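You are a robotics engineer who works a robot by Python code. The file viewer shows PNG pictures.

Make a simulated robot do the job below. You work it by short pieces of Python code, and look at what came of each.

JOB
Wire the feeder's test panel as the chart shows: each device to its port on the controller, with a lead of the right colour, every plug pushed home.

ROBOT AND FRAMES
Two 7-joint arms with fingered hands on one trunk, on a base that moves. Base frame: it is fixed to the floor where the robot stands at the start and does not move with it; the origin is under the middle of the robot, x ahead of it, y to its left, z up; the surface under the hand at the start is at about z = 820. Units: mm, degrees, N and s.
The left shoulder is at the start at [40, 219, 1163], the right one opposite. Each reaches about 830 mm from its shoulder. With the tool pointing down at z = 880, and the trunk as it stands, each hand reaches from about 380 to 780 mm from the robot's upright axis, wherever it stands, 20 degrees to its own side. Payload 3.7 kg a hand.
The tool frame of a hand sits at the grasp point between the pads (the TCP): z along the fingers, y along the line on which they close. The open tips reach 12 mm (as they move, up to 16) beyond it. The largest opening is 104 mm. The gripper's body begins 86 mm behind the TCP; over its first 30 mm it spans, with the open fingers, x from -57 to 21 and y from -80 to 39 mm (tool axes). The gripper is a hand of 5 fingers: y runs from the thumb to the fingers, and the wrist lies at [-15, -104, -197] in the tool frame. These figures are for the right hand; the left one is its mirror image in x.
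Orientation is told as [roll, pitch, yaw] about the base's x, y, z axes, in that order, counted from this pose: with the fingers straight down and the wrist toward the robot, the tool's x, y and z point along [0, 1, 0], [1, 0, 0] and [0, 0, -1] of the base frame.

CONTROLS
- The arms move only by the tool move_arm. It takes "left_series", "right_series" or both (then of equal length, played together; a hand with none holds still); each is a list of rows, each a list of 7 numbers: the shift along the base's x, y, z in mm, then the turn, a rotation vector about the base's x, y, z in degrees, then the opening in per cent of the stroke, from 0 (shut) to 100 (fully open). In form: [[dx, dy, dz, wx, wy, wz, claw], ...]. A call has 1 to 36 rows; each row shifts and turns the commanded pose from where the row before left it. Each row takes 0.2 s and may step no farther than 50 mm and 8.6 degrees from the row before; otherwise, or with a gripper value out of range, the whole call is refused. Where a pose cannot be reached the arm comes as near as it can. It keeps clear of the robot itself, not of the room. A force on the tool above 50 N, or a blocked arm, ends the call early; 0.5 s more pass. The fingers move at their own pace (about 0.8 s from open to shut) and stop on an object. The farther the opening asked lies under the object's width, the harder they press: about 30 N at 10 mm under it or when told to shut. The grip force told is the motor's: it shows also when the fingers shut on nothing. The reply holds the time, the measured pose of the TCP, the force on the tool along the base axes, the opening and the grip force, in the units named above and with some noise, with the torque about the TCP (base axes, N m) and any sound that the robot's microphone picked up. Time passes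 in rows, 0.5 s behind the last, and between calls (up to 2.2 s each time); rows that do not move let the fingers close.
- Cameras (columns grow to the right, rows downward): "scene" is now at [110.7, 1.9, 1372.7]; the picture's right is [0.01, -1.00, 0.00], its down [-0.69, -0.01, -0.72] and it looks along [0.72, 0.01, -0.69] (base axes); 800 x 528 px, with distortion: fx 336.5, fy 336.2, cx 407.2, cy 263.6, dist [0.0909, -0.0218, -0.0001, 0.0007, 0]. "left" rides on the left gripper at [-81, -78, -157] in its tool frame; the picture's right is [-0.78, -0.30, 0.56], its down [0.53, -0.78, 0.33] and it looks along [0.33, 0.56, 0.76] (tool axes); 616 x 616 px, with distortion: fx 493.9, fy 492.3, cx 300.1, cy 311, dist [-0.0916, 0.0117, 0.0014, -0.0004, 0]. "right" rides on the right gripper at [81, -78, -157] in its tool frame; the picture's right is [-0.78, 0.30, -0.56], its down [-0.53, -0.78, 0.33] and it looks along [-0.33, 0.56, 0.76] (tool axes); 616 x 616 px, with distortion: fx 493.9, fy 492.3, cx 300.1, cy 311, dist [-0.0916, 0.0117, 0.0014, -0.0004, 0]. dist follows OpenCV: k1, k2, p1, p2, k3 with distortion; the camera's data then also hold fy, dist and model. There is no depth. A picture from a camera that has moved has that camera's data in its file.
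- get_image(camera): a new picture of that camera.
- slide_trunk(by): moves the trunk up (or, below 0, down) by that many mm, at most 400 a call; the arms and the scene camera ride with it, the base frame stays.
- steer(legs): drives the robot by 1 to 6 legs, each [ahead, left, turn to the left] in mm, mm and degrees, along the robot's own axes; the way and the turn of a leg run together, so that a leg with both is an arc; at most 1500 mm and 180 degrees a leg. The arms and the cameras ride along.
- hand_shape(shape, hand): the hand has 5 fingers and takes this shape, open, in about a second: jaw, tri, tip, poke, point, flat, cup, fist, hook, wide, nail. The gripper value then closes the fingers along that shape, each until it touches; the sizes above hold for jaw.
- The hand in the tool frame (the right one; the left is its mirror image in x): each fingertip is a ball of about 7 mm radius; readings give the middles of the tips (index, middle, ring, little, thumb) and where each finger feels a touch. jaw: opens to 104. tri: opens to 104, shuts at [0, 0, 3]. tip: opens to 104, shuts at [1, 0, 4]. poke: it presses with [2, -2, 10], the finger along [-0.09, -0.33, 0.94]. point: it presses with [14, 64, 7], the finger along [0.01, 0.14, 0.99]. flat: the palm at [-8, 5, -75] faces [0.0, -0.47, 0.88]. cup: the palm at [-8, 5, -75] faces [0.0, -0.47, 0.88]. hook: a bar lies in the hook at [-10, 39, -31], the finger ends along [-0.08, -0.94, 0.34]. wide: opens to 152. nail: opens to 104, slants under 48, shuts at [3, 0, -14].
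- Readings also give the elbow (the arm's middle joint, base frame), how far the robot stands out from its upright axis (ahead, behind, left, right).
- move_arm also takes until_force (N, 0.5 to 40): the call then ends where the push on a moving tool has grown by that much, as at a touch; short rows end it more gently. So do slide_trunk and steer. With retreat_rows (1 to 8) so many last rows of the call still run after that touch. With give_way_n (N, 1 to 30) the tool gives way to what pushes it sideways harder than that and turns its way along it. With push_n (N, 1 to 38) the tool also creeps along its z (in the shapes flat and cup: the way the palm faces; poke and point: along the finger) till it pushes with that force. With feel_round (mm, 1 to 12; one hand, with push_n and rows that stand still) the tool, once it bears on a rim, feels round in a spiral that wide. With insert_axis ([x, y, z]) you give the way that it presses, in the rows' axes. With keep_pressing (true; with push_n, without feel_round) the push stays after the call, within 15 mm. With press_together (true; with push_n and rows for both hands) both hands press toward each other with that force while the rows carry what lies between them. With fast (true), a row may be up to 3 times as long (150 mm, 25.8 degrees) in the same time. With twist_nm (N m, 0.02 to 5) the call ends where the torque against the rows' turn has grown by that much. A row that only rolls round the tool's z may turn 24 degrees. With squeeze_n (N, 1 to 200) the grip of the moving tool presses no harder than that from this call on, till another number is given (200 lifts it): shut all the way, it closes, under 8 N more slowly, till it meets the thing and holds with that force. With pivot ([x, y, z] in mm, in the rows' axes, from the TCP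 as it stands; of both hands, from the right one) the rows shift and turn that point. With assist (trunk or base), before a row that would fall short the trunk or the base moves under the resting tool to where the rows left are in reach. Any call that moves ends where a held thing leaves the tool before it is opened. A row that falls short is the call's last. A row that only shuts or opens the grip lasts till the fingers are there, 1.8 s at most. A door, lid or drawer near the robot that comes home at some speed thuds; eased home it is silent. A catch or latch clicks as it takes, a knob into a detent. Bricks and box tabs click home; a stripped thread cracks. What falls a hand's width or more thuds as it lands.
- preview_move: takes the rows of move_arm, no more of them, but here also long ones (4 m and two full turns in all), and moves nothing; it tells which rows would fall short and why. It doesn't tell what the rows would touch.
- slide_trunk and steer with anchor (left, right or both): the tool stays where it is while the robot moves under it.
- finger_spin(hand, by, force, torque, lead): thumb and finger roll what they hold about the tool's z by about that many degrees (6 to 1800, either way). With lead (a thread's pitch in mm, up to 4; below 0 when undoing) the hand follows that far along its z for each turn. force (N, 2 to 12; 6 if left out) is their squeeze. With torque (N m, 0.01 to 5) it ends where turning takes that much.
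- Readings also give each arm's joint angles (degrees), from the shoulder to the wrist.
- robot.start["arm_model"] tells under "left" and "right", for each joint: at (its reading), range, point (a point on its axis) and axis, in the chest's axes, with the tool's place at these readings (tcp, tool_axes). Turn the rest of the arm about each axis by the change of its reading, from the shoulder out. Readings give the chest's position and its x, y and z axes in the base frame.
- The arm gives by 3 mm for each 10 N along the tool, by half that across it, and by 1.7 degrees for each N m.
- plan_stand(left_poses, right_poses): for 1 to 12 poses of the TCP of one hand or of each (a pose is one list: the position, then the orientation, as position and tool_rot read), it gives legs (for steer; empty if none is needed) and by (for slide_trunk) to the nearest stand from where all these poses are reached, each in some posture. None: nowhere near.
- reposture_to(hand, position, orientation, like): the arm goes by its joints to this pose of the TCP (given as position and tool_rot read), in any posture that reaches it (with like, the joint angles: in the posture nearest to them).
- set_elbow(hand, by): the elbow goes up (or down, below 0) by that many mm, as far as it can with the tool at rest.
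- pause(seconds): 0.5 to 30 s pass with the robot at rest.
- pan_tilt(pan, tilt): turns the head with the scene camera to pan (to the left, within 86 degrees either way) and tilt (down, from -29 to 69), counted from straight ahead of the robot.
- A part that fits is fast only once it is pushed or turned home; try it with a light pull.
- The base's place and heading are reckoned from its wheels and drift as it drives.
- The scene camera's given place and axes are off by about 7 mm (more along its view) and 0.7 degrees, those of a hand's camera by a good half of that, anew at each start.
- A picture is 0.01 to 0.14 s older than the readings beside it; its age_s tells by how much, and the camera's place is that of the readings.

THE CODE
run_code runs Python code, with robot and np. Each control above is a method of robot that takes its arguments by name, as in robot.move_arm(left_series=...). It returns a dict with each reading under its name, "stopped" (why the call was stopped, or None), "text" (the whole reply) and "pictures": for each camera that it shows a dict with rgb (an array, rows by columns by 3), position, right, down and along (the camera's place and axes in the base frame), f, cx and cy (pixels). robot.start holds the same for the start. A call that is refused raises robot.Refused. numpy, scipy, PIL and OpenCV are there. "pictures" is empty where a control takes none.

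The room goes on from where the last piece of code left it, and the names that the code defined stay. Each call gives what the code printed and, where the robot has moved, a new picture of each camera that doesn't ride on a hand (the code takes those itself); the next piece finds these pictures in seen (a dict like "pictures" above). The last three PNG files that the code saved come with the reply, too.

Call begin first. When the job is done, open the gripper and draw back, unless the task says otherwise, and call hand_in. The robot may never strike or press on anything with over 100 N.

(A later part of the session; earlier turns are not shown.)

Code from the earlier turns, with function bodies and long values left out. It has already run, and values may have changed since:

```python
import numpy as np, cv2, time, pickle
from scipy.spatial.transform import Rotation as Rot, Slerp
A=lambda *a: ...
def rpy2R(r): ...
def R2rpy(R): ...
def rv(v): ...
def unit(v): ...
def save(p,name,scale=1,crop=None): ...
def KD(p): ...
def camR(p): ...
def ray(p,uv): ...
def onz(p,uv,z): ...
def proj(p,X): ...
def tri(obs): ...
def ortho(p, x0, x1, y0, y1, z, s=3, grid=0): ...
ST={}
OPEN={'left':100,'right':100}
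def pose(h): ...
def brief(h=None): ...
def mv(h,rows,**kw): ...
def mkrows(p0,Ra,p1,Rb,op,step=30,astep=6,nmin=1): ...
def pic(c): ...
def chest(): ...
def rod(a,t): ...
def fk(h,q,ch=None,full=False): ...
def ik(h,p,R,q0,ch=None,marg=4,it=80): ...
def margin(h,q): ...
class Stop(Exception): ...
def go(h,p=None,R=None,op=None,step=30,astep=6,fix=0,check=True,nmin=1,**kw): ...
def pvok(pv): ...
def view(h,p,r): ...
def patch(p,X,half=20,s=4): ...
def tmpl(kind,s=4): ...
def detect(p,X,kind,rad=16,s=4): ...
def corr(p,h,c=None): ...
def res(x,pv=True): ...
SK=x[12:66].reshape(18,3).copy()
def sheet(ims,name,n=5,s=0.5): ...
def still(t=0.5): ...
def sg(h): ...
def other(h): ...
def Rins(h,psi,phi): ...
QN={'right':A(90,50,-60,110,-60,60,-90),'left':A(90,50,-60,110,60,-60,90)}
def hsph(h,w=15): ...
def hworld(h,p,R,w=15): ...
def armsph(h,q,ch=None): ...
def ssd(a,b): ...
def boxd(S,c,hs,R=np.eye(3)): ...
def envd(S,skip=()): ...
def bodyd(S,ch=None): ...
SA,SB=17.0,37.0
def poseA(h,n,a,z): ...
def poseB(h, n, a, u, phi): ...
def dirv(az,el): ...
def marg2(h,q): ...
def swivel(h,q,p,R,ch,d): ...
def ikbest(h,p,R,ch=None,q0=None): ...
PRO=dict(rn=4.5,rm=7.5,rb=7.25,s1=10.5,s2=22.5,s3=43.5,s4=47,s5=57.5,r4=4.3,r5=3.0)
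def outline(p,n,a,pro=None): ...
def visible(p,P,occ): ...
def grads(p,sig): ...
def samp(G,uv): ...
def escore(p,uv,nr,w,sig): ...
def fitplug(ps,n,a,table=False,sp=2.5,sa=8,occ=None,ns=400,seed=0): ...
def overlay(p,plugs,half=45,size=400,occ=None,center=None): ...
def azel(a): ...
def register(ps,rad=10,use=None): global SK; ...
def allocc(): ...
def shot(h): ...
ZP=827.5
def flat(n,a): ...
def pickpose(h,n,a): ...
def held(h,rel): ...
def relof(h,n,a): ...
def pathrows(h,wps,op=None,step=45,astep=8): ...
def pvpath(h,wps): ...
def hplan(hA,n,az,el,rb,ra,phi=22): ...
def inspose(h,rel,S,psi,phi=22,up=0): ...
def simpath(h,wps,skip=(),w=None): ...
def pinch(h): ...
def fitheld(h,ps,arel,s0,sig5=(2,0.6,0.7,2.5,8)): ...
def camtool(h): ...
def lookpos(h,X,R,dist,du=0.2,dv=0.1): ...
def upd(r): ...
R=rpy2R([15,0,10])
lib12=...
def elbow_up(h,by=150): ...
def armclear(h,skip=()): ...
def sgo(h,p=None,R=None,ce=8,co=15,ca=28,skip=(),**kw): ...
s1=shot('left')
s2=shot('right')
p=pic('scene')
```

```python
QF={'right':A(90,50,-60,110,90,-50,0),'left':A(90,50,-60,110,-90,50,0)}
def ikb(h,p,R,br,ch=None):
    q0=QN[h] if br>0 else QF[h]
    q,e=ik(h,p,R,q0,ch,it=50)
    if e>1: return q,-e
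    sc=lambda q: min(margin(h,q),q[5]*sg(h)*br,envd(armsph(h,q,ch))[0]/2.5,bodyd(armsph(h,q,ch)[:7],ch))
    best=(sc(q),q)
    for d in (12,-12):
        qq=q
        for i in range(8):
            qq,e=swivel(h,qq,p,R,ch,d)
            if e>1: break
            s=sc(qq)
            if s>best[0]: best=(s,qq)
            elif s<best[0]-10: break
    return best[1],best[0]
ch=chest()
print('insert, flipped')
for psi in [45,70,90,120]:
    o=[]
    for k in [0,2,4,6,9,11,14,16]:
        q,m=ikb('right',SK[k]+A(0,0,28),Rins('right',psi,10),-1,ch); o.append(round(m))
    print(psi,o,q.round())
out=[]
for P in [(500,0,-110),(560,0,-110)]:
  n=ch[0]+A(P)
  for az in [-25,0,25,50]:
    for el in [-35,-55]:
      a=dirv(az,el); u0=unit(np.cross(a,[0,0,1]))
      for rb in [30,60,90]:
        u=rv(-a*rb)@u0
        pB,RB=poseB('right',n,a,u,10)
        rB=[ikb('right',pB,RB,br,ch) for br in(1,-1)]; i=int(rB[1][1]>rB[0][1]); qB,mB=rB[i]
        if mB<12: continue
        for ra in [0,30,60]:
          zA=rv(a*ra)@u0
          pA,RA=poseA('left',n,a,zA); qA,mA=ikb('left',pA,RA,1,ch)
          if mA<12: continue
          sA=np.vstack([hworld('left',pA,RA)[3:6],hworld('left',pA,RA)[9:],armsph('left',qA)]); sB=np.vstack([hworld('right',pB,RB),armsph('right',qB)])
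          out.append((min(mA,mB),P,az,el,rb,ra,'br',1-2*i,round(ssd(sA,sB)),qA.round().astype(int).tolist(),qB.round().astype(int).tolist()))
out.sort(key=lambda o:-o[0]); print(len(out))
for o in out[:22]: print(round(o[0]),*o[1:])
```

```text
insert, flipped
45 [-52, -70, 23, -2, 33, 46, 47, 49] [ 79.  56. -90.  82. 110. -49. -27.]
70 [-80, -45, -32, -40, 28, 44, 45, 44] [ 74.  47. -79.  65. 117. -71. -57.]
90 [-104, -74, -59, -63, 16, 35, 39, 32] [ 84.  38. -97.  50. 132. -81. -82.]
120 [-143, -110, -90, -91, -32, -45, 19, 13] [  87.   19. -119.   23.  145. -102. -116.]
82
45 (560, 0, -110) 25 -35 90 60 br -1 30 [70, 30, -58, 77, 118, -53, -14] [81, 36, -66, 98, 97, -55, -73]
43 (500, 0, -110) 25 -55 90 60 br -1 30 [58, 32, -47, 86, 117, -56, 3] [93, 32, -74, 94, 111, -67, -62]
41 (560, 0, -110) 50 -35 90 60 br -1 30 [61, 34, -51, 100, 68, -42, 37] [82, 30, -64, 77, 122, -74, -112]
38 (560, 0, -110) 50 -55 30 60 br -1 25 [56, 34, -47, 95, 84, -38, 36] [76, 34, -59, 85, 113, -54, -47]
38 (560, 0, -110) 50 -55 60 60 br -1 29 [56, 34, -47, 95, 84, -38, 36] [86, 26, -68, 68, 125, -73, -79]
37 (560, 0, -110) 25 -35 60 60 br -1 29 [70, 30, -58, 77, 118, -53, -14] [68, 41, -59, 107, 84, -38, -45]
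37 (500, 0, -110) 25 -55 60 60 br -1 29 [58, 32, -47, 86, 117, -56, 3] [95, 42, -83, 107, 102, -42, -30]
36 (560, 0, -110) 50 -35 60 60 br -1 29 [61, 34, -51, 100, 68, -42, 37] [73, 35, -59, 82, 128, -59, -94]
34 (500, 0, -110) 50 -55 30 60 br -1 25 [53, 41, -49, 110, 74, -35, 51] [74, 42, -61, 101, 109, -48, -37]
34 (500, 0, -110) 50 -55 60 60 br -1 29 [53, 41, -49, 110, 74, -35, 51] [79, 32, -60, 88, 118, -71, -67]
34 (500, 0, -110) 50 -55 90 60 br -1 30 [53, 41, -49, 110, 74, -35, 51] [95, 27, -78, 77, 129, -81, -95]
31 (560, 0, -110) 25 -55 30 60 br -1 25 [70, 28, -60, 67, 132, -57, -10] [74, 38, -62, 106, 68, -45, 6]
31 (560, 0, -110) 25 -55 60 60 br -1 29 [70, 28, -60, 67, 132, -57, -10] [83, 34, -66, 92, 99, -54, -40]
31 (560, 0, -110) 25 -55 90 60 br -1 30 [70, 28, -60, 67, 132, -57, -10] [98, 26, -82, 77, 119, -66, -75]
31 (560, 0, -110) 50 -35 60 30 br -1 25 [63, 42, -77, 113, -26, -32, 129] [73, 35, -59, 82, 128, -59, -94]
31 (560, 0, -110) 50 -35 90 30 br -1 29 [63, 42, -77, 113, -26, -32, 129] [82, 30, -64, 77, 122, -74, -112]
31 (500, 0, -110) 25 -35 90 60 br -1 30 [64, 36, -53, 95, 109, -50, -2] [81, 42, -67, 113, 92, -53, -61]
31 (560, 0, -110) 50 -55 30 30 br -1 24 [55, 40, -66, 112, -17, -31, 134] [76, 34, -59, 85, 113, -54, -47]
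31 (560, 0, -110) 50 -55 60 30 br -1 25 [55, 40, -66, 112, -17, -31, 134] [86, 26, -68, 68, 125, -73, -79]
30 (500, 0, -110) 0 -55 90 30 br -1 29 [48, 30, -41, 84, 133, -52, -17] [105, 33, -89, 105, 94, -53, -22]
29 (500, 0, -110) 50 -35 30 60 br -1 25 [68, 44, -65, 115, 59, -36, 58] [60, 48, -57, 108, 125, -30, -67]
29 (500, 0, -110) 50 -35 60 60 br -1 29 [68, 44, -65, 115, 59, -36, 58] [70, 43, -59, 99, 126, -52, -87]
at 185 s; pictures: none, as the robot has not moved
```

```python
sgo('right',[540,120,1120],rpy2R([0,0,10]))
Rt=rpy2R([0,-10,45]); q,m=ikb('right',A(560,130,1100),Rt,-1); print(q,m)
r=upd(robot.reposture_to(hand='right',position=[560,130,1100],orientation=[0,-10,45],like=[float(x) for x in q])); brief('right')
upd(robot.hand_shape(shape='tri',hand='right')); mv('right',[[0,0,0,0,0,0,32]])
def pickpose(h,n,a):
    p,R=poseA(h,n,a,A(0,0,-1))
    R=R@rv([0.5,0,0])
    p=n-a*SA; p[2]=833.0
    return p,R
n,a=A(528,532,ZP),dirv(184,0)
pp,Rp=pickpose('left',n,a); print(R2rpy(Rp))
sgo('left',[560,570,1000],rpy2R([0,0,30]),op=22)
sgo('left',pp+A(-10,0,50),Rp); still(); brief('left')
p=shot('left'); f=fitplug([p],n,a,table=True,sp=4,sa=8); print(f[0],azel(f[1]),f[2])
sheet([overlay(p,[f[:2]],60,616),p],'a.png',2,0.8)
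```

```text
[ 122.86   76.46 -105.31  113.65  110.25  -55.69   -8.81] 30.351792463550908
right p [559.9, 129.7, 1099.7] rot [0.1, -9.8, 44.9] F [0.5, -1.0, -1.3] w 47.5 gf 0.0 q [114, 77, -95, 114, 108, -58, -8] stop None
[ 0.   0.5 94. ]
left p [538.1, 534.0, 883.0] rot [0.2, 0.7, 93.8] F [-0.2, -0.2, 0.3] w 25.3 gf 0.0 q [85, 23, -100, 101, 79, -115, 172] stop None
[524.79 530.85 827.5 ] [-174.7    0. ] 0.42231197764766737
at 204 s; pictures: scene, a.png
```

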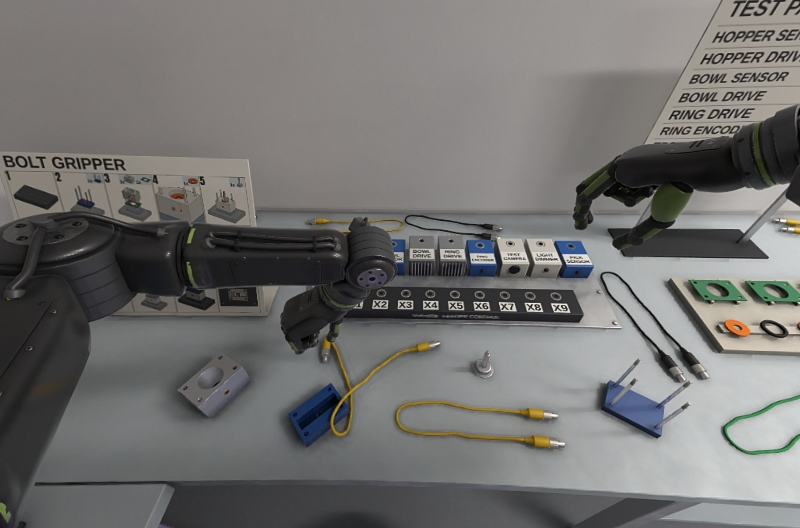

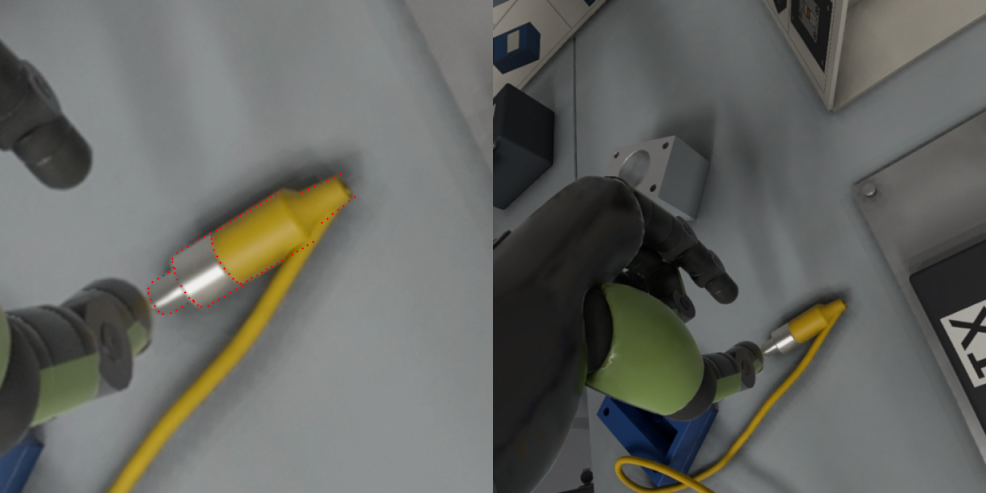

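```python
QN['right']=A(90,50,-70,110,90,-50,60); QN['left']=QN['right'].copy()
lib13=r'''
ZP=827.5; ZT=833.0
def pickpose(h,n,a,s=None):
    p,R=poseA(h,n,a,A(0,0,-1))
    R=R@rv([0.5,0,0])
    p=n-a*(SA if s is None else s); p[2]=ZT
    return p+R[:,1]*0.6,R
def touchdown(h,maxd=12,f=2.5):
    r=mv(h,[[0,0,-1,0,0,0,OPEN[h]]]*int(maxd),until_force=f)
    return r['stopped'] is not None
def pick(h,n,a,slide=0,op=22,sq=20,lift=50,dyaw=0):
    pp,Rp=pickpose(h,n,a); Rp=rv([0,0,dyaw])@Rp
    go(h,pp+a*slide+A(0,0,22),Rp,op=op,step=12)
    go(h,pp+a*slide+A(0,0,4),Rp,step=5,until_force=4)
    t=touchdown(h,8); z=pose(h)[0][2]; print('touch',t,z,ST.get(h+'_touch'))
    if not t or z>ZT+2.5: raise Stop('touchdown odd')
    if slide:
        mv(h,[[0,0,0.8,0,0,0,op]]); p=pose(h)[0]
        go(h,A(pp[0],pp[1],p[2]),Rp,step=4,until_force=5,check=False); print(ST['stopped'])
        mv(h,[[0,0,-0.8,0,0,0,op]])
    mv(h,[[0,0,0,0,0,0,0]]*2,squeeze_n=sq); brief(h); print(ST.get(h+'_touch'))
    if ST[h+'_grip_width']<3: raise Stop('nothing held')
    r=mv(h,[[0,0,5,0,0,0,0]]*2+[[0,0,(lift-10)/4,0,0,0,0]]*4); brief(h); print(ST.get(h+'_touch'))
    if r['stopped']: raise Stop(r['stopped'])
'''
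open('lib13.py','w').write(lib13); exec(lib13)
n,a=f[:2]; pp,Rp=pickpose('left',n,a); Rp=rv([0,0,-4])@Rp
print(pvpath('left',[(pp+a*22+A(0,0,22),Rp),(pp+a*22,Rp),(pp,Rp),(pp+A(0,0,50),Rp)]))
pick('left',n,a,slide=22,dyaw=-4,lift=40)
p=shot('left'); f=fitheld('left',[p],A(1,0,0),17); print(relof('left',*f[:2]),f[2]); save(overlay(p,[f[:2]],60,500),'a.png')
```

```text
5 rows: hort: row 1 (row 1: joint 6, 7 at its end (1 is at the shoulder); short by 34.0 mm and 2.0 degrees; another posture of the arm r
Traceback (most recent call last):
  File "code42", line 31, in <module>
    pick('left',n,a,slide=22,dyaw=-4,lift=40)
    ~~~~^^^^^^^^^^^^^^^^^^^^^^^^^^^^^^^^^^^^^
Stop: preview: left hand would fall short: row 1, 3 (row 1: joint 6, 7 at its end (1 is at the shoulder); short by 12.0 mm and 1.0 degrees; another posture of the arm reaches the last pose; with assist the robot looks for a place from which the rows are in reach)
left fingertips at the last pose, as now bent (base frame): [[517.0, 548.0, 851.0], [507.0, 526.0, 902.0], [491.0, 523.0, 910.0], [479.0, 522.0, 917.0], [517.0, 511.0, 853.0]]
at 204 s; pictures: scene
```

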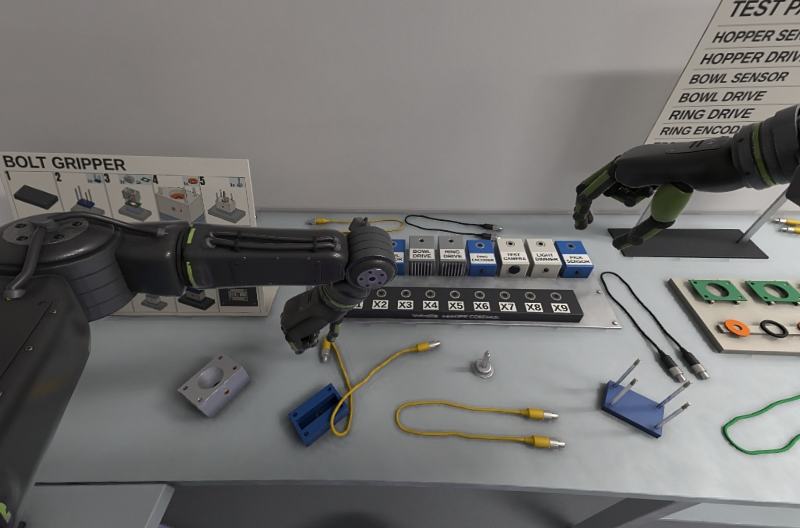

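```python
for dy in [0,-8,-16]:
    for th in [0,10,20,-10]:
        pp,Rp=pickpose('left',n,a); Rp=rv([0,0,dy])@Rp@rv([0,-th,0])
        print(dy,th,azel(Rp[:,2]),pvpath('left',[(pp+a*22+A(0,0,22),Rp),(pp+a*22,Rp),(pp,Rp),(pp+A(0,0,50),Rp)])[:70])
```

```text
0 0 [-84.7 -89.5] 5 rows: hort: row 1 (row 1: joint 6, 7 at its end (1 is at the shoulde
0 10 [  2.5 -80. ] 6 rows: hort: row 1, 2 (row 1: joint 6, 7 at its end (1 is at the shou
0 20 [  3.9 -70. ] 7 rows: hort: row 1, 2, 3 (row 1: joint 6, 7 at its end (1 is at the s
0 -10 [-171.9  -80. ] ok
-8 0 [-92.7 -89.5] ok
-8 10 [ -5.5 -80. ] 6 rows: hort: row 1, 2 (row 1: joint 6, 7 at its end (1 is at the shou
-8 20 [ -4.1 -70. ] 7 rows: hort: row 1, 2, 3 (row 1: joint 6, 7 at its end (1 is at the s
-8 -10 [-179.9  -80. ] ok
-16 0 [-100.7  -89.5] ok
-16 10 [-13.5 -80. ] 7 rows: hort: row 1 (row 1: joint 6, 7 at its end (1 is at the shoulde
-16 20 [-12.1 -70. ] 8 rows: hort: row 1, 2, 3, 4 (row 1: joint 6, 7 at its end (1 is at th
-16 -10 [172.1 -80. ] ok
at 204 s; pictures: scene
```

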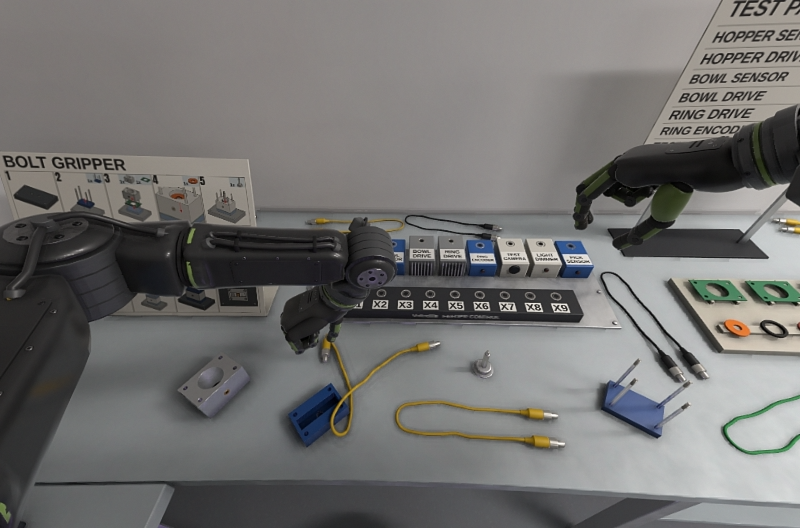

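```python
pick('left',n,a,slide=22,dyaw=-9,lift=40)
p=shot('left'); f=fitheld('left',[p],A(1,0,0),17,sig5=(2,.6,.7,6,8)); print(relof('left',*f[:2]),f[2]); save(overlay(p,[f[:2]],60,500),'a.png')
```

```text
touch True 832.6 [[-3.1, 20.0, 13.0], None, None, None, None]
None
left p [540.7, 532.0, 831.7] rot [0.1, 0.4, 86.5] F [0.6, 0.0, 0.7] w 7.2 gf 20.5 q [86, 20, -110, 100, 75, -105, 169] stop None
[[-0.6, 5.5, 3.7], None, None, None, [0.1, -8.0, 3.0]]
left p [538.7, 533.6, 872.1] rot [0.0, 0.4, 86.5] F [-0.2, -0.5, -1.2] w 7.2 gf 19.5 q [96, 20, -114, 103, 84, -103, 169] stop None
[[-1.7, 6.2, 3.2], None, None, None, [0.0, -8.6, 3.4]]
(array([13.67, -1.46,  3.44]), array([ 1.  ,  0.03, -0.03])) 0.41955483698031304
at 215 s; pictures: scene, a.png
```

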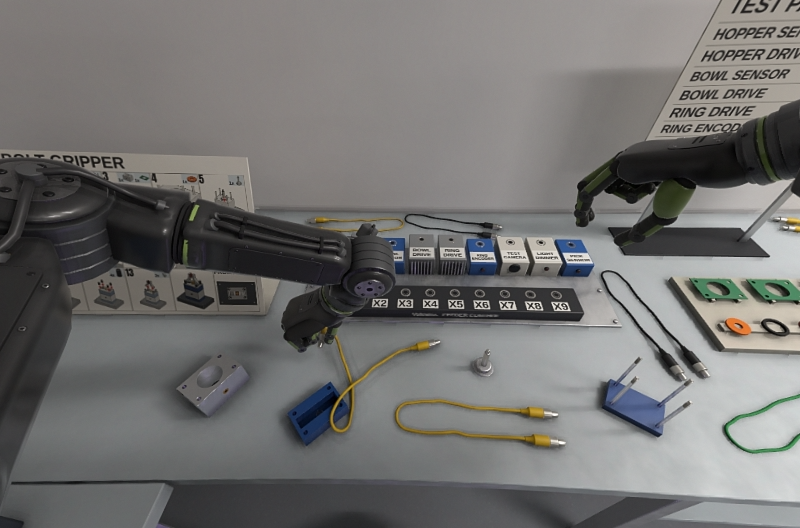

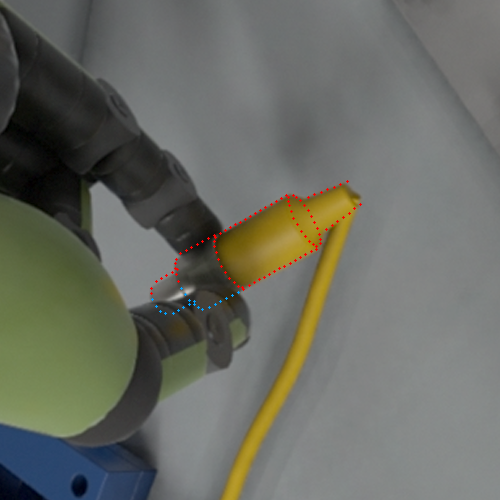

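```python
lib14=r'''
def hsph(h,w=15):
    u=w/2+7; tri_=ST.get(h+'_shape')=='tri'
    fing=lambda x0,x1:[(x0,u,4,8),(x0+.1*(x1-x0),u+7,-8,8),(x0+.3*(x1-x0),u+13,-22,9),(x0+.5*(x1-x0),max(34,u+12),-42,10),(x0+.8*(x1-x0),30,-62,11),(x1,22,-85,15)]
    S=[(0,-u,3,9),(0,-u-7,-10,10),(0,-u-13,-24,10),(0,-42,-45,15),(0,-50,-70,19),(0,-50,-95,22)]+fing(8 if tri_ else 0,8)
    S+=fing(-8.5,-11)[:4] if tri_ else [(-9,-4,-46,8),(-10,12,-38,9),(-11,28,-46,11),(-10,28,-62,11)]
    S+=[(-25,-7,-55,8),(-27,10,-46,9),(-29,25,-54,11),(-37,-8,-62,8),(-43,5,-55,9),(-47,18,-65,11),
       (-15,15,-85,24),(-38,5,-92,20),(-15,-15,-108,34),(-15,-45,-130,38),(-15,-75,-160,42),(-15,-104,-197,62),
       (88,-90,-173,32),(60,-95,-180,16),(35,-95,-180,16)]
    S=A(S); S[:,0]*=sg(h); return S
def marg2(h,q): return min(margin(h,q),-q[5])
def alignrel(R,rel,n,a):
    b=R@rel[1]; w=np.cross(b,a); ang=np.arctan2(np.linalg.norm(w),b@a)
    R=Rot.from_rotvec(unit(w+1e-12)*ang).as_matrix()@R
    return n-R@rel[0],R
'''
open('lib14.py','w').write(lib14); exec(lib14)
relA=relof('left',*f[:2])
nH=chest()[0]+A(540,0,-110)
a,u,(pA,RA),(pB,RB)=hplan('left',nH,25,-35,90,60,phi=10); print(R2rpy(RA),R2rpy(RB))
sgo('left',[560,520,940],rpy2R([0,0,40]),step=20,astep=5)
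sgo('left',[600,470,1000],rpy2R([-10,-10,-10]),step=20,astep=5)
sgo('left',pA,RA,step=20,astep=5)
sgo('right',pB-RB[:,2]*30+u*60,RB,op=32,step=20,astep=5); still(); brief()
ps=[shot('left'),shot('right')]
f=fitheld('left',ps[:1],relA[1],15); print(relof('left',*f[:2]),f[2])
sheet([overlay(p,[f[:2]],50,616) for p in ps]+ps,'a.png',2,0.7)
```

```text
[-38.96 -24.18 -46.68] [-45.   0. 115.]
left p [645.3, 384.3, 1065.8] rot [-39.0, -24.3, -46.6] F [-0.9, -0.2, -0.2] w 7.4 gf 19.8 q [82, 38, -79, 84, 136, -40, -20] stop None
right p [641.1, 378.4, 1146.8] rot [-45.2, -0.1, 115.2] F [0.4, 0.2, -0.1] w 31.3 gf 0.0 q [105, 38, -85, 97, 116, -48, -74] stop None
(array([12.88, -0.41,  5.  ]), array([ 1.  , -0.01,  0.09])) 0.5014387373872616
at 228 s; pictures: scene, a.png
```

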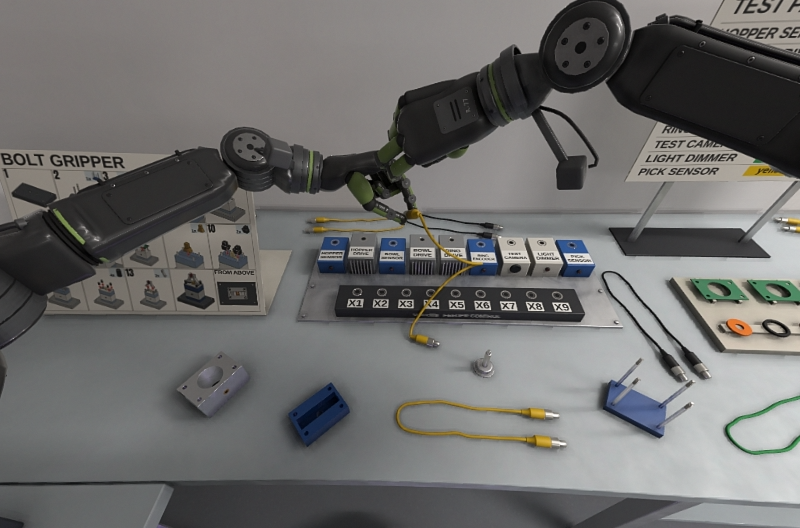

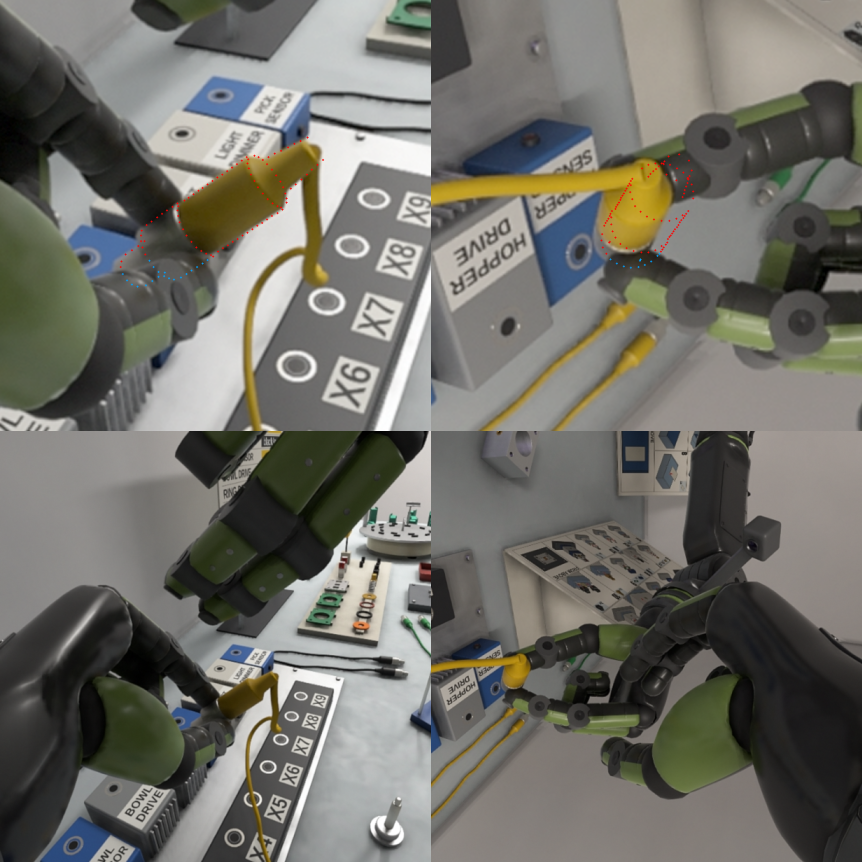

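```python
f=fitheld('left',ps,A(1,0,0),15,sig5=(2,1,1,6,10)); print(relof('left',*f[:2]),f[2])
def unov(p,plug,uv,half,size):
    n,a=plug; c=n-a*28; u0=proj(p,c); hw=half*p['f']/((c-p['position'])@p['along']); s=size/(2*hw); return u0+(A(uv)-size/2)/s
sheet([overlay(p,[f[:2]],35,450) for p in ps],'a.png',2,1)
sc=seen['scene']; print(tri([(sc,(477,265)),(ps[0],(278/0.7,(730-431)/0.7))]), f[0]-f[1]*57)
```

```text
(array([14.85, -4.06,  4.56]), array([ 0.99, -0.16, -0.05])) 0.440709628644675
(array([637.53, 266.64, 954.25]), [array([-0.5,  0.9]), array([-0.8, -2.5])]) [ 615.87  361.63 1086.12]
at 228 s; pictures: a.png
```

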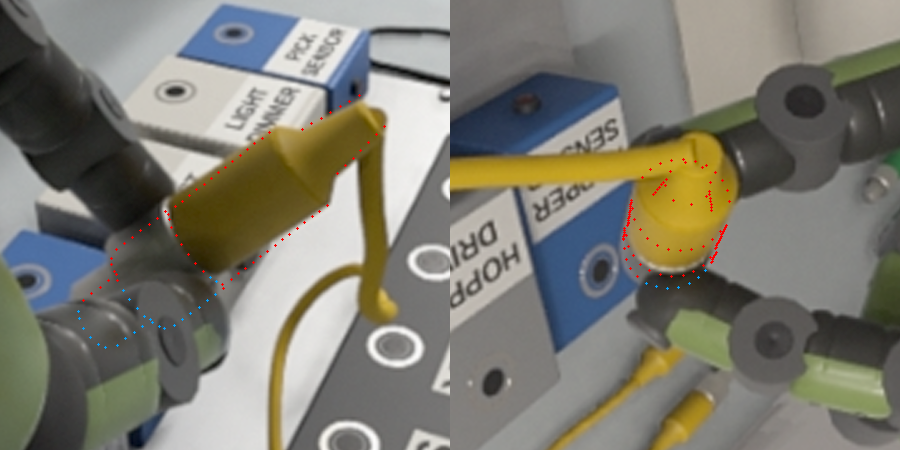

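```python
lib15=r'''
COL='yellow'
def plugness(p,col):
    im=p['rgb'].astype(np.float32); hsv=cv2.cvtColor(cv2.GaussianBlur(im,(0,0),0.5)/255,cv2.COLOR_RGB2HSV); H,S,Vv=hsv[...,0],hsv[...,1],hsv[...,2]
    ch=S*Vv/(Vv+0.06)
    if col=='yellow': return np.clip(ch/0.6,0,1)*np.clip((20-np.abs(H-46))/8,0,1)
    if col=='green': return np.clip(ch/0.5,0,1)*np.clip((32-np.abs(H-140))/10,0,1)
    return np.clip(1-(np.log(Vv+0.02)-np.log(0.14))/np.log(2.8),0,1)
def pgrad(p,sig,col):
    key='p%s%.1f'%(col,sig)
    if key not in p:
        im=cv2.GaussianBlur(plugness(p,col).astype(np.float32),(0,0),sig)
        G=np.dstack([cv2.Sobel(im,cv2.CV_32F,1,0,ksize=3),cv2.Sobel(im,cv2.CV_32F,0,1,ksize=3)])/8*np.sqrt(sig*sig+1)*2.5
        p[key]=np.dstack([grads(p,sig),G])
    return p[key]
def outline2(p,n,a):
    g=PRO; c=p['position']; v=c-(n-a*28); al=v@a; vp=v-a*al; d=np.linalg.norm(vp); e1=vp/d; e2=np.cross(a,e1); t_=al/d
    P=[];T=[];O=[];Wt=[];C=[]
    def side(s0,s1,r0,r1,w,col):
        if s1<=s0: return
        for s in np.linspace(s0,s1,max(2,int((s1-s0)/1.3/np.sqrt(1+t_*t_)))):
            r=r0+(r1-r0)*(s-s0)/(s1-s0); k=min(r/d,0.9)
            for sgn in(1,-1):
                o=e1*k+sgn*e2*np.sqrt(1-k*k); P.append(n-a*s+r*o); T.append(a); O.append(o); Wt.append(w); C.append(col)
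    def ring(s,r,w,far,col,o=None):
        for t in np.radians(np.linspace(-72,72,int(r*1.8)))+(np.pi if far else 0):
            rr=e1*np.cos(t)+e2*np.sin(t); P.append(n-a*s+r*rr); T.append(-e1*np.sin(t)+e2*np.cos(t)); O.append(a*(1 if o is None else o)); Wt.append(w); C.append(col)
    side(1.8,g['s1']-0.8-max(0,-t_*6),g['rn'],g['rn'],0.8,0)
    side(g['s1']+1,g['s2']-0.8,g['rm'],g['rm'],0.8,0)
    side(g['s2']+1,g['s3']-0.8,g['rb'],g['rb'],1,1)
    side(g['s4']+max(0,abs(t_)*4-1),g['s5']-0.5,g['r4'],g['r5'],1,1)
    ring(g['s2'],g['rb']+0.1,1.3,False,1)
    if t_>-1.2: ring(0.4,g['rn']-0.7,0.6,t_>0,0)
    ring(g['s1']+0.2,g['rm']-0.2,0.4,False,0)
    if t_<-0.8: ring(g['s3'],g['rb']-0.2,0.8,True,1,-1); ring(g['s3'],g['rb']-0.2,0.3,False,0)
    if t_<-1.5: ring(g['s5'],g['r5'],0.5,True,1,-1)
    if t_>0.3: ring(g['s1']+0.2,g['rm']-0.2,0.6,True,0)
    P=A(P);T=A(T); uv=proj(p,P); t=proj(p,P+T*0.5)-uv; t/=np.linalg.norm(t,axis=1)[:,None]+1e-9; nr=np.c_[-t[:,1],t[:,0]]
    nr*=np.sign(((proj(p,P+A(O)*0.5)-uv)*nr).sum(1))[:,None]
    return P,uv,nr,A(Wt),A(C)
def outline(p,n,a): return outline2(p,n,a)[:4]
def fitplug(ps,n,a,table=False,sp=2.5,sa=8,ns=3000,seed=0,s0=30,ey=None,sig5=None,own=None,voff=0.8,col=None):
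    col=COL if col is None else col
    rng=np.random.default_rng(seed); a=unit(a); mid=n-a*s0
    e1=unit(np.cross(a,[0,0,1])) if abs(a[2])<0.9 else unit(np.cross(a,[1,0,0]))
    if ey is not None: e1=unit(ey-a*(a@ey))
    e2=np.cross(a,e1); G=A(sp,sp,sp,sa,sa) if sig5 is None else A(sig5)
    if table: G=G*A(1,1,0,1,0)
    offs=[i for i,p in enumerate(ps) if own is not None and p['h']!=own]
    nd=5+2*len(offs)
    def un(X):
        Y=X[:,:5]*G; aa=a+np.radians(1)*(Y[:,3:4]*e1+Y[:,4:5]*e2); aa/=np.linalg.norm(aa,axis=1)[:,None]
        return mid+Y[:,0:1]*a+Y[:,1:2]*e1+Y[:,2:3]*e2+aa*s0,aa
    x=np.zeros(nd); pool=rng.normal(size=(ns,nd))*1.2; pool[0]=0
    for stage,sig in enumerate([3.0,2.0,1.3,0.9]):
        n0,a0=[t[0] for t in un(x[None])]; b1=unit(e1-a0*(a0@e1)); F0=np.array([a0,b1,np.cross(a0,b1)]); M=[]
        for p in ps:
            P,uv,nr,w,C=outline2(p,n0,a0); k=visible(p,P,p.get('occ')); M.append(((P[k]-n0)@F0.T,nr[k],w[k],C[k]))
        def f(X):
            n1,a1=un(X); b=e1-a1*(a1@e1)[:,None]; b/=np.linalg.norm(b,axis=1)[:,None]; F=np.stack([a1,b,np.cross(a1,b)],1); tot=1.0*(X*X).sum(1)
            for i,(p,(L,nr,w,C)) in enumerate(zip(ps,M)):
                if not len(w): continue
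                Q=n1[:,None]+np.einsum('kj,njc->nkc',L,F)
                if i in offs: j=5+2*offs.index(i); Q=Q+voff*(X[:,j:j+1]*p['right']+X[:,j+1:j+2]*p['down'])[:,None]
                g=samp(pgrad(p,sig,col),proj(p,Q.reshape(-1,3)).reshape(-1,2)).reshape(len(X),len(w),8)
                nx,ny=nr[None,:,0:1],nr[None,:,1:2]
                m=np.maximum(np.linalg.norm(g[...,:3]*nx+g[...,3:6]*ny,axis=2)-np.linalg.norm(g[...,:3]*ny-g[...,3:6]*nx,axis=2),0); m=m/(m+8)
                pc=-(g[...,6]*nx[...,0]+g[...,7]*ny[...,0]); pc=pc/(np.abs(pc)+(0.5 if col!='black' else 0.25))
                tot=tot-((np.where(C>0,0.4*m+1.0*pc,m))*w).sum(1)
            return tot
        fs=f(pool)
        for it in range(5):
            top=pool[np.argsort(fs)[:25]]; sd=[0.4,0.25,0.15,0.08][stage]*0.7**it
            new=np.repeat(top,10,0); new=new+rng.normal(size=new.shape)*sd*0.6+(top[rng.integers(0,25,250)]-top[rng.integers(0,25,250)])*0.5*(rng.random((250,1))<0.6)
            pool=np.vstack([top,new]); fs=f(pool)
        x=pool[fs.argmin()]
    n1,a1=un(x[None]); return n1[0],a1[0],-fs.min()/max(1,sum(m[2].sum() for m in M))
def fitheld(h,ps,arel,s0,sig5=(2,0.7,0.8,3,8)):
    p,R=pose(h); c=p+R@pinch(h); a=R@unit(arel)
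    return fitplug(ps,c+a*s0,a,s0=s0,ey=R[:,1],sig5=sig5,own=h)
'''
open('lib15.py','w').write(lib15); exec(lib15)
t0=time.time()
f=fitheld('left',ps,A(1,0,0),15); print(relof('left',*f[:2]),f[2],time.time()-t0)
sheet([overlay(p,[f[:2]],35,450) for p in ps],'a.png',2,1)
```

```text
(array([13.93, -1.  ,  4.06]), array([ 1.  , -0.06, -0.01])) 0.6083632600260941 1.8174834251403809
at 228 s; pictures: a.png
```

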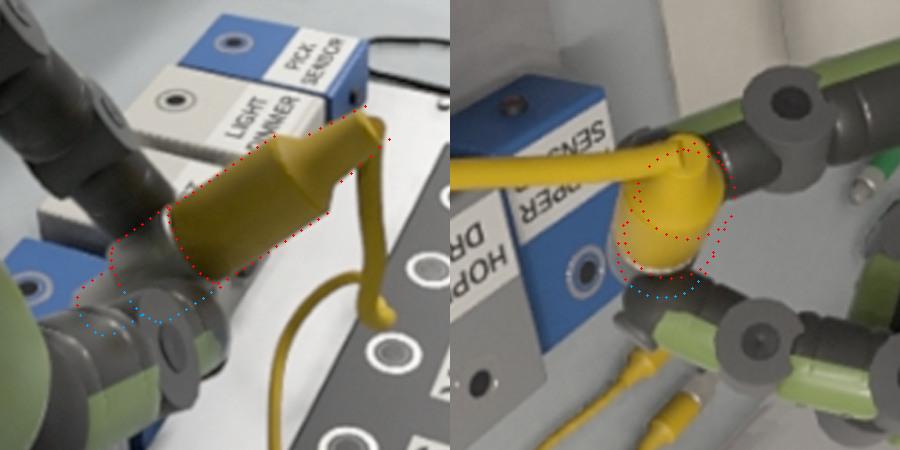

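```python
lib15=lib15.replace("    n1,a1=un(x[None]); return","""    for i,p in enumerate(ps):
        p['off']=np.zeros(3)
        if i in offs: j=5+2*offs.index(i); p['off']=voff*(x[j]*p['right']+x[j+1]*p['down'])
    n1,a1=un(x[None]); return""").replace("voff=0.8","voff=1.0")
lib15+=r'''
def overlay(p,plugs,half=45,size=400,center=None):
    plugs=[(n+p.get('off',0),a) for n,a in plugs]
    n,a=plugs[0]; c=n-a*28 if center is None else center; uv=proj(p,c); hw=half*p['f']/((c-p['position'])@p['along']); s=size/(2*hw)
    Mx=A([[s,0,size/2-uv[0]*s],[0,s,size/2-uv[1]*s]])
    im=cv2.warpAffine(p['rgb'],Mx,(size,size),flags=cv2.INTER_CUBIC); im=(255*(im/255)**0.7).astype(np.uint8)
    for n,a in plugs:
        P,uv,nr,w=outline(p,n,a); k=visible(p,P,p.get('occ'))
        for q,kk in zip(uv,k): cv2.circle(im,tuple(int(round(t)) for t in Mx@np.r_[q,1]),1,(255,0,0) if kk else (0,160,255),-1)
    return im
'''
open('lib15.py','w').write(lib15); exec(lib15)
f=fitheld('left',ps,A(1,0,0),15); print(relof('left',*f[:2]),f[2],ps[1]['off'])
n,a=f[0]+ps[1]['off'],f[1]
SB=36
pB,RB=poseB('right',n,a,u,8)
print(simpath('right',[(pB+u*25-RB[:,2]*8,RB),(pB,RB)],w=30))
go('right',pB+u*25-RB[:,2]*8,RB,op=30,step=10)
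go('right',pB,RB,step=4,until_force=3); still(); brief(); print(pB, ST.get('right_touch'),ST.get('left_touch'))
ps=[shot('left'),shot('right')]
f=fitheld('left',ps,relof('left',*f[:2])[1],15); print(relof('left',*f[:2]),f[2],ps[1]['off']); nb,ab=relof('right',f[0]+ps[1]['off'],f[1]); print(nb-ab*SB,ab)
sheet([overlay(p,[f[:2]],50,500) for p in ps],'a.png',2,1)
```

```text
(array([13.89, -0.85,  4.18]), array([ 1.  , -0.05,  0.  ])) 0.6333343578239599 [-1.26  0.08 -1.74]
((np.float64(205.75595154500698), 'ctrl'), (np.float64(203.2399961613703), 'posts'), np.float64(3.3115812998245175))
left p [645.2, 384.0, 1065.8] rot [-39.0, -24.3, -46.6] F [-0.1, 0.0, 0.6] w 7.4 gf 19.8 q [82, 38, -79, 84, 136, -40, -20] stop None
right p [623.3, 372.6, 1075.8] rot [-45.5, -1.6, 116.8] F [-0.4, 0.0, 0.5] w 30.7 gf 0.0 q [97, 43, -87, 105, 112, -40, -76] stop None
[ 625.14  372.16 1076.69] None [[-1.7, 5.7, 4.4], None, None, None, [0.0, -8.8, 2.1]]
(array([14.2 , -1.31,  2.82]), array([ 1.  , -0.03, -0.02])) 0.5518001751859652 [-0.49 -0.05 -0.93]
[-2.64 -0.55  3.91] [-0.16 -0.    0.99]
at 232 s; pictures: scene, a.png
```

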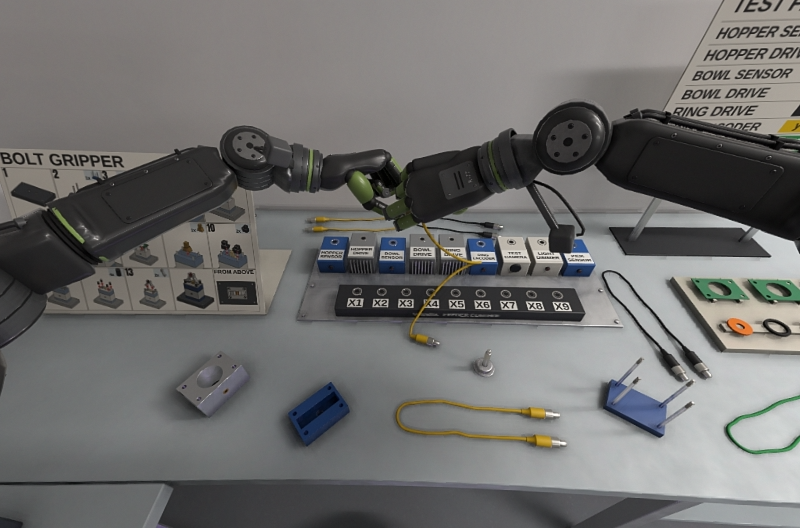

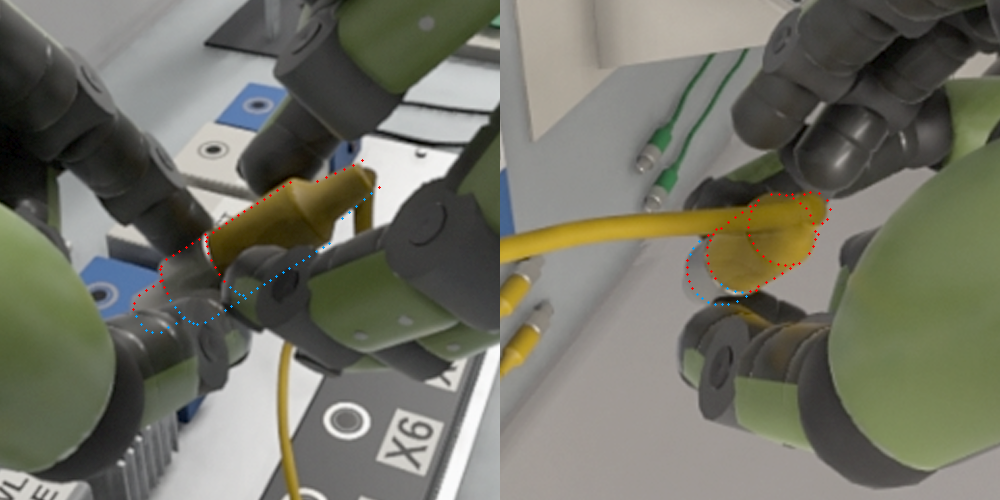

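```python
pB,RB=pose('right'); d=RB@((nb-ab*SB)-A(-0.4,0.5,3.9))
mv('right',[[*d,0,0,0,30]])
mv('right',[[0,0,0,0,0,0,0]]*2,squeeze_n=14); brief(); print(ST['right_fingertips'],ST.get('right_touch'))
```

```text
left p [644.7, 383.9, 1065.5] rot [-39.1, -24.2, -46.5] F [-2.2, -1.1, -1.9] w 7.3 gf 19.9 q [82, 38, -79, 85, 136, -40, -20] stop None
right p [625.9, 372.2, 1079.7] rot [-45.6, -1.6, 116.9] F [1.7, 1.1, 0.6] w 7.1 gf 13.9 q [97, 42, -87, 104, 112, -40, -77] stop None
[[8.9, 11.3, 3.3], [-9.0, 5.7, 3.0], [-24.5, -6.9, -60.6], [-36.2, -7.4, -66.0], [-1.0, -11.0, 2.4]] [[5.7, 6.5, 2.8], [-5.1, 2.5, 9.3], None, None, [2.1, -6.0, 3.3]]
at 234 s; pictures: scene
```

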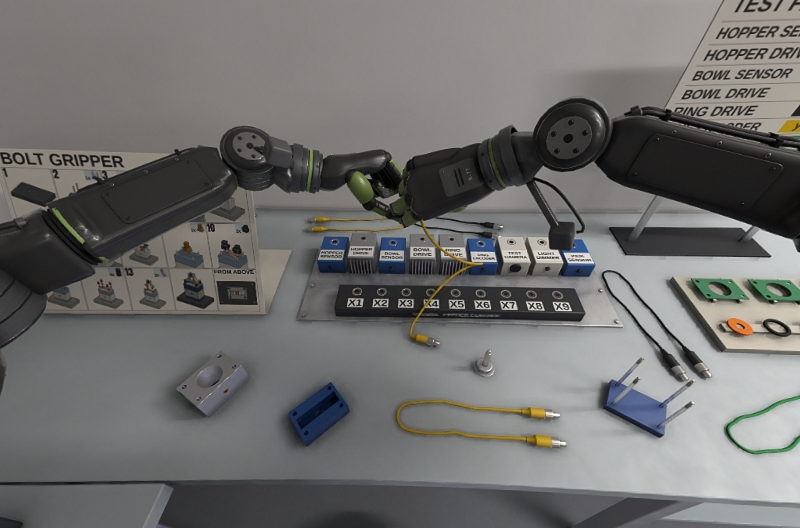

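```python
t=ST.get('right_touch'); assert t and t[0] and t[1] and t[4]
mv('left',[[0,0,0,0,0,0,24]])
mv('right',[[0,0,0,0,0,0,0]]*2,squeeze_n=25); brief(); print(ST['right_fingertips'],ST.get('right_touch'))
pA,RA=pose('left')
go('left',pA-RA[:,2]*45,step=8); still(1); brief('right'); print(ST['right_fingertips'],ST.get('right_touch'))
def fitB(h,ps,arel,s0=36,sig5=(2.5,1,1,5,6)):
    p,R=pose(h); ft=A(ST[h+'_fingertips']); c=((ft[0]+ft[1])/2*0.55+ft[4]*0.45); c=p+R@c; a=R@unit(arel)
    return fitplug(ps,c+a*s0,a,s0=s0,ey=R[:,1],sig5=sig5,own=h)
ps=[shot('left'),shot('right')]
f=fitB('right',ps,ab); print(relof('right',*f[:2]),f[2],ps[0]['off'])
sheet([overlay(p,[f[:2]],50,500) for p in ps],'a.png',2,1)
```

```text
left p [644.7, 383.9, 1065.7] rot [-38.8, -24.0, -46.7] F [0.0, -0.1, -0.3] w 28.6 gf 0.1 q [82, 38, -80, 85, 136, -40, -20] stop None
right p [625.4, 372.0, 1078.6] rot [-45.4, -1.6, 116.7] F [1.3, 0.2, 0.7] w 1.0 gf 19.9 q [96, 43, -87, 104, 112, -40, -77] stop None
[[10.7, 11.9, 5.1], [-10.6, 0.1, 2.0], [-24.9, -4.5, -66.2], [-37.1, -5.6, -70.3], [-2.7, -7.2, 1.7]] [[8.2, 9.3, 4.1], None, None, None, [0.6, -3.4, 3.2]]
right p [625.4, 372.2, 1078.6] rot [-45.4, -1.6, 116.7] F [0.8, -0.4, -0.3] w 1.3 gf 10.6 q [96, 43, -87, 104, 112, -40, -77] stop None
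[[10.5, 11.6, 4.9], [-11.0, -3.0, -0.7], [-24.9, -4.5, -66.2], [-37.1, -5.6, -70.3], [-0.3, -9.8, 3.7]] [[8.2, 7.6, 3.8], None, None, None, [1.9, -5.9, 2.8]]
(array([-2.26,  0.63, 41.24]), array([-0.09,  0.06,  0.99])) 0.2637361674110399 [-0.84  0.33 -1.15]
at 241 s; pictures: scene, a.png
```

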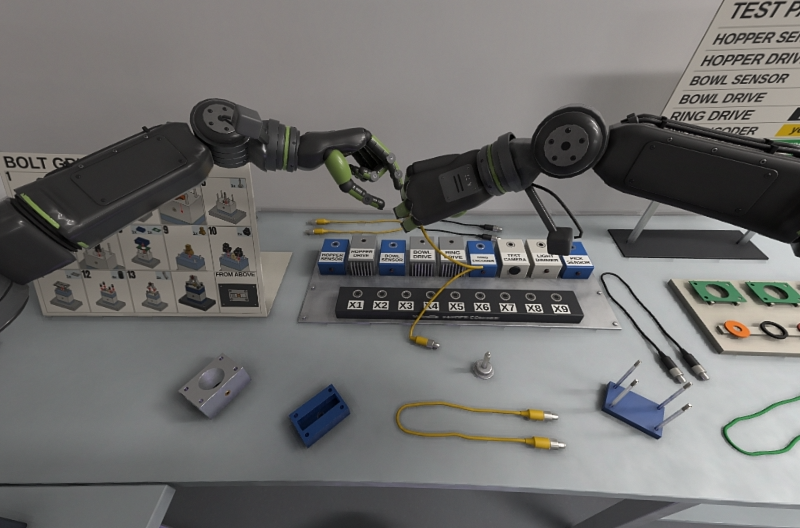

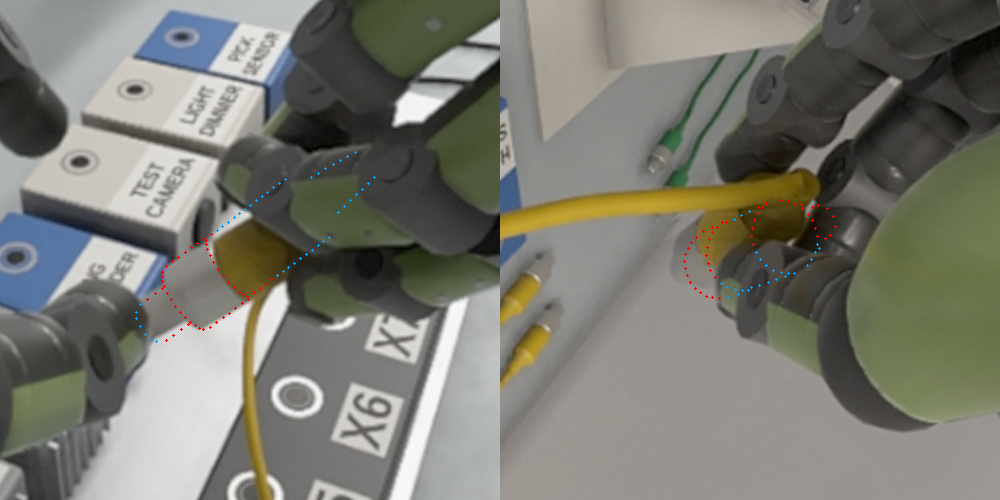

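```python
f=fitheld('right',ps,ab,36,sig5=(2.5,1,1,8,8)); relB=relof('right',*f[:2]); print(relB,f[2],ps[0]['off'])
ims=[overlay(p,[f[:2]],40,400) for p in ps]
pA,RA=pose('left')
go('left',pA+A(0,70,0))
p,R=inspose('right',relB,SK[11],70,phi=8,up=40); print(p,R2rpy(R),simpath('right',[(p,R)]))
p0=pose('right')[0]
sgo('right',(p0+p)/2+A(0,0,30),R,step=15,astep=5)
sgo('right',p,R,step=15,astep=5); brief('right'); print(ST['right_fingertips'],ST.get('right_touch'))
q=lookpos('left',SK[11]+A(0,0,30),RA,260); print(q,simpath('left',[(q,RA)]))
sheet(ims,'a.png',2,1)
```

```text
(array([-0.34, -0.31, 40.98]), array([-0.15, -0.04,  0.99])) 0.553166137025735 [0.82 0.18 0.38]
[663.79 381.47 935.27] [ 8.75 -2.5  69.98] ((np.float64(67.36353288533428), 'ctrl'), (np.float64(180.30973999164598), 'posts'), np.float64(58.87202261802295))
right p [661.9, 379.4, 934.4] rot [8.5, -2.5, 70.1] F [-0.1, -0.4, 0.5] w 0.9 gf 11.9 q [91, 24, -100, 72, 121, -49, -32] stop None
[[11.1, 12.3, 4.8], [-10.1, -0.7, 0.9], [-24.9, -4.5, -66.2], [-37.1, -5.6, -70.3], [-1.3, -8.0, 1.8]] [[7.3, 8.6, 4.2], None, None, None, [-0.4, -4.3, 3.0]]
[675.23 460.33 911.22] ((np.float64(-14.541494989531188), 'card'), (np.float64(38.170638844660246), 'card'), np.float64(23.598533817109313))
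at 248 s; pictures: scene, a.png
```

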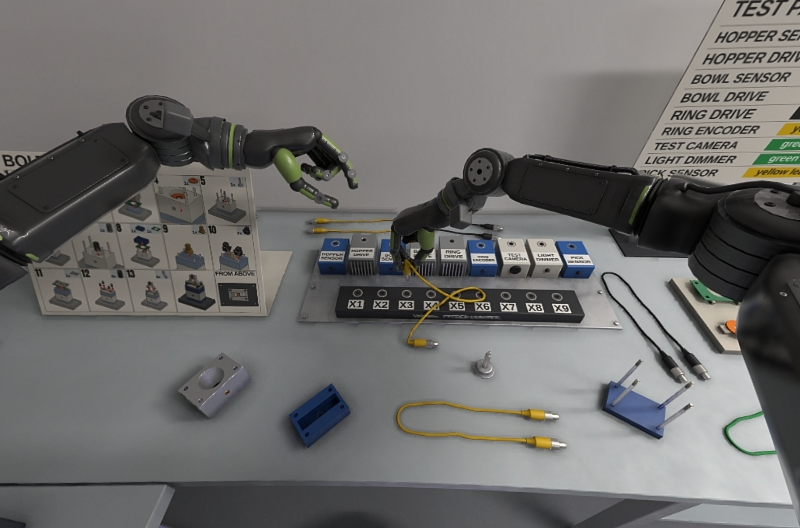

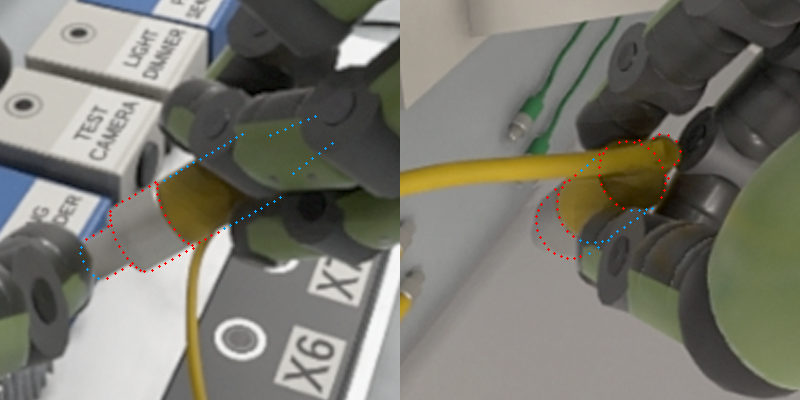

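```python
lib16=r'''
def camR_for(h,az,el,roll=0):
    # hand orientation whose camera looks along az, el, with the least turn from a natural pose
    Rn=rpy2R([25*sg(h),-20,0]); Rn=rv([0,0,az-azel(Rn@camtool(h)[1][:,2])[0]])@Rn
    b=Rn@unit(camtool(h)[1][:,2]); d=dirv(az,el); w=np.cross(b,d)
    return rv(d*roll)@Rot.from_rotvec(unit(w+1e-12)*np.arctan2(np.linalg.norm(w),b@d)).as_matrix()@Rn
def sideview(h,X,azs,els=(-25,-35),dists=(250,290,340),zmin=0,co=35):
    for d in dists:
        for az in azs:
            for el in els:
                for roll in (0,-25*sg(h),25*sg(h)):
                    R=camR_for(h,az,el,roll); q=lookpos(h,X,R,d)
                    S=hworld(h,q,R,25)
                    if envd(S)[0]<25 or (S[:,2]-S[:,3]).min()<zmin: continue
                    me,ma,mo=simpath(h,[(q,R)])
                    if me[0]>25 and ma[0]>35 and mo>co and pvpath(h,[(q,R)])=='ok':
                        print('view',d,az,el,roll); sgo(h,q,R); still(); return True
    print('no side view'); return False
def sockfix(p,k,rad=5):
    uv,sc,Y=detect(p,SK[k],'dev' if k<9 else 'port',rad)
    return (Y-SK[k] if Y is not None else None),round(sc,2)
'''
open('lib16.py','w').write(lib16); exec(lib16)
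sideview('left',SK[11]+A(0,0,35),[-55,-40,-25])
ps=[shot('left'),shot('right')]
f=fitheld('right',ps,relB[1],36,sig5=(2.5,1,1,6,6)); relB=relof('right',*f[:2]); print(relB,f[2],ps[0]['off'],'\nworld',f[0]-SK[11],f[1])
for p in ps: print([(k,)+sockfix(p,k) for k in (9,10,11,12)])
sheet([overlay(p,[f[:2]],70,600,center=f[0]) for p in ps],'a.png',2,1)
```

```text
view 290 -55 -25 0
(array([-2.94,  1.14, 39.34]), array([-0.2 , -0.08,  0.98])) 0.5131009468055012 [ 0.25  0.47 -0.51] 
world [ 1.31 -1.83 40.51] [ 0.04 -0.06 -1.  ]
[(9, array([-1.12, -0.39,  0.  ]), 0.96), (10, array([-0.97, -0.3 ,  0.  ]), 0.94), (11, array([-0.86, -0.02,  0.  ]), 0.92), (12, array([-0.75,  0.27,  0.  ]), 0.88)]
[(9, array([-1.21,  1.7 ,  0.  ]), 0.88), (10, array([-1.1 ,  1.52,  0.  ]), 0.89), (11, array([-1.1 ,  1.35,  0.  ]), 0.61), (12, array([-0.85,  1.05,  0.  ]), 0.6)]
at 252 s; pictures: scene, a.png
```

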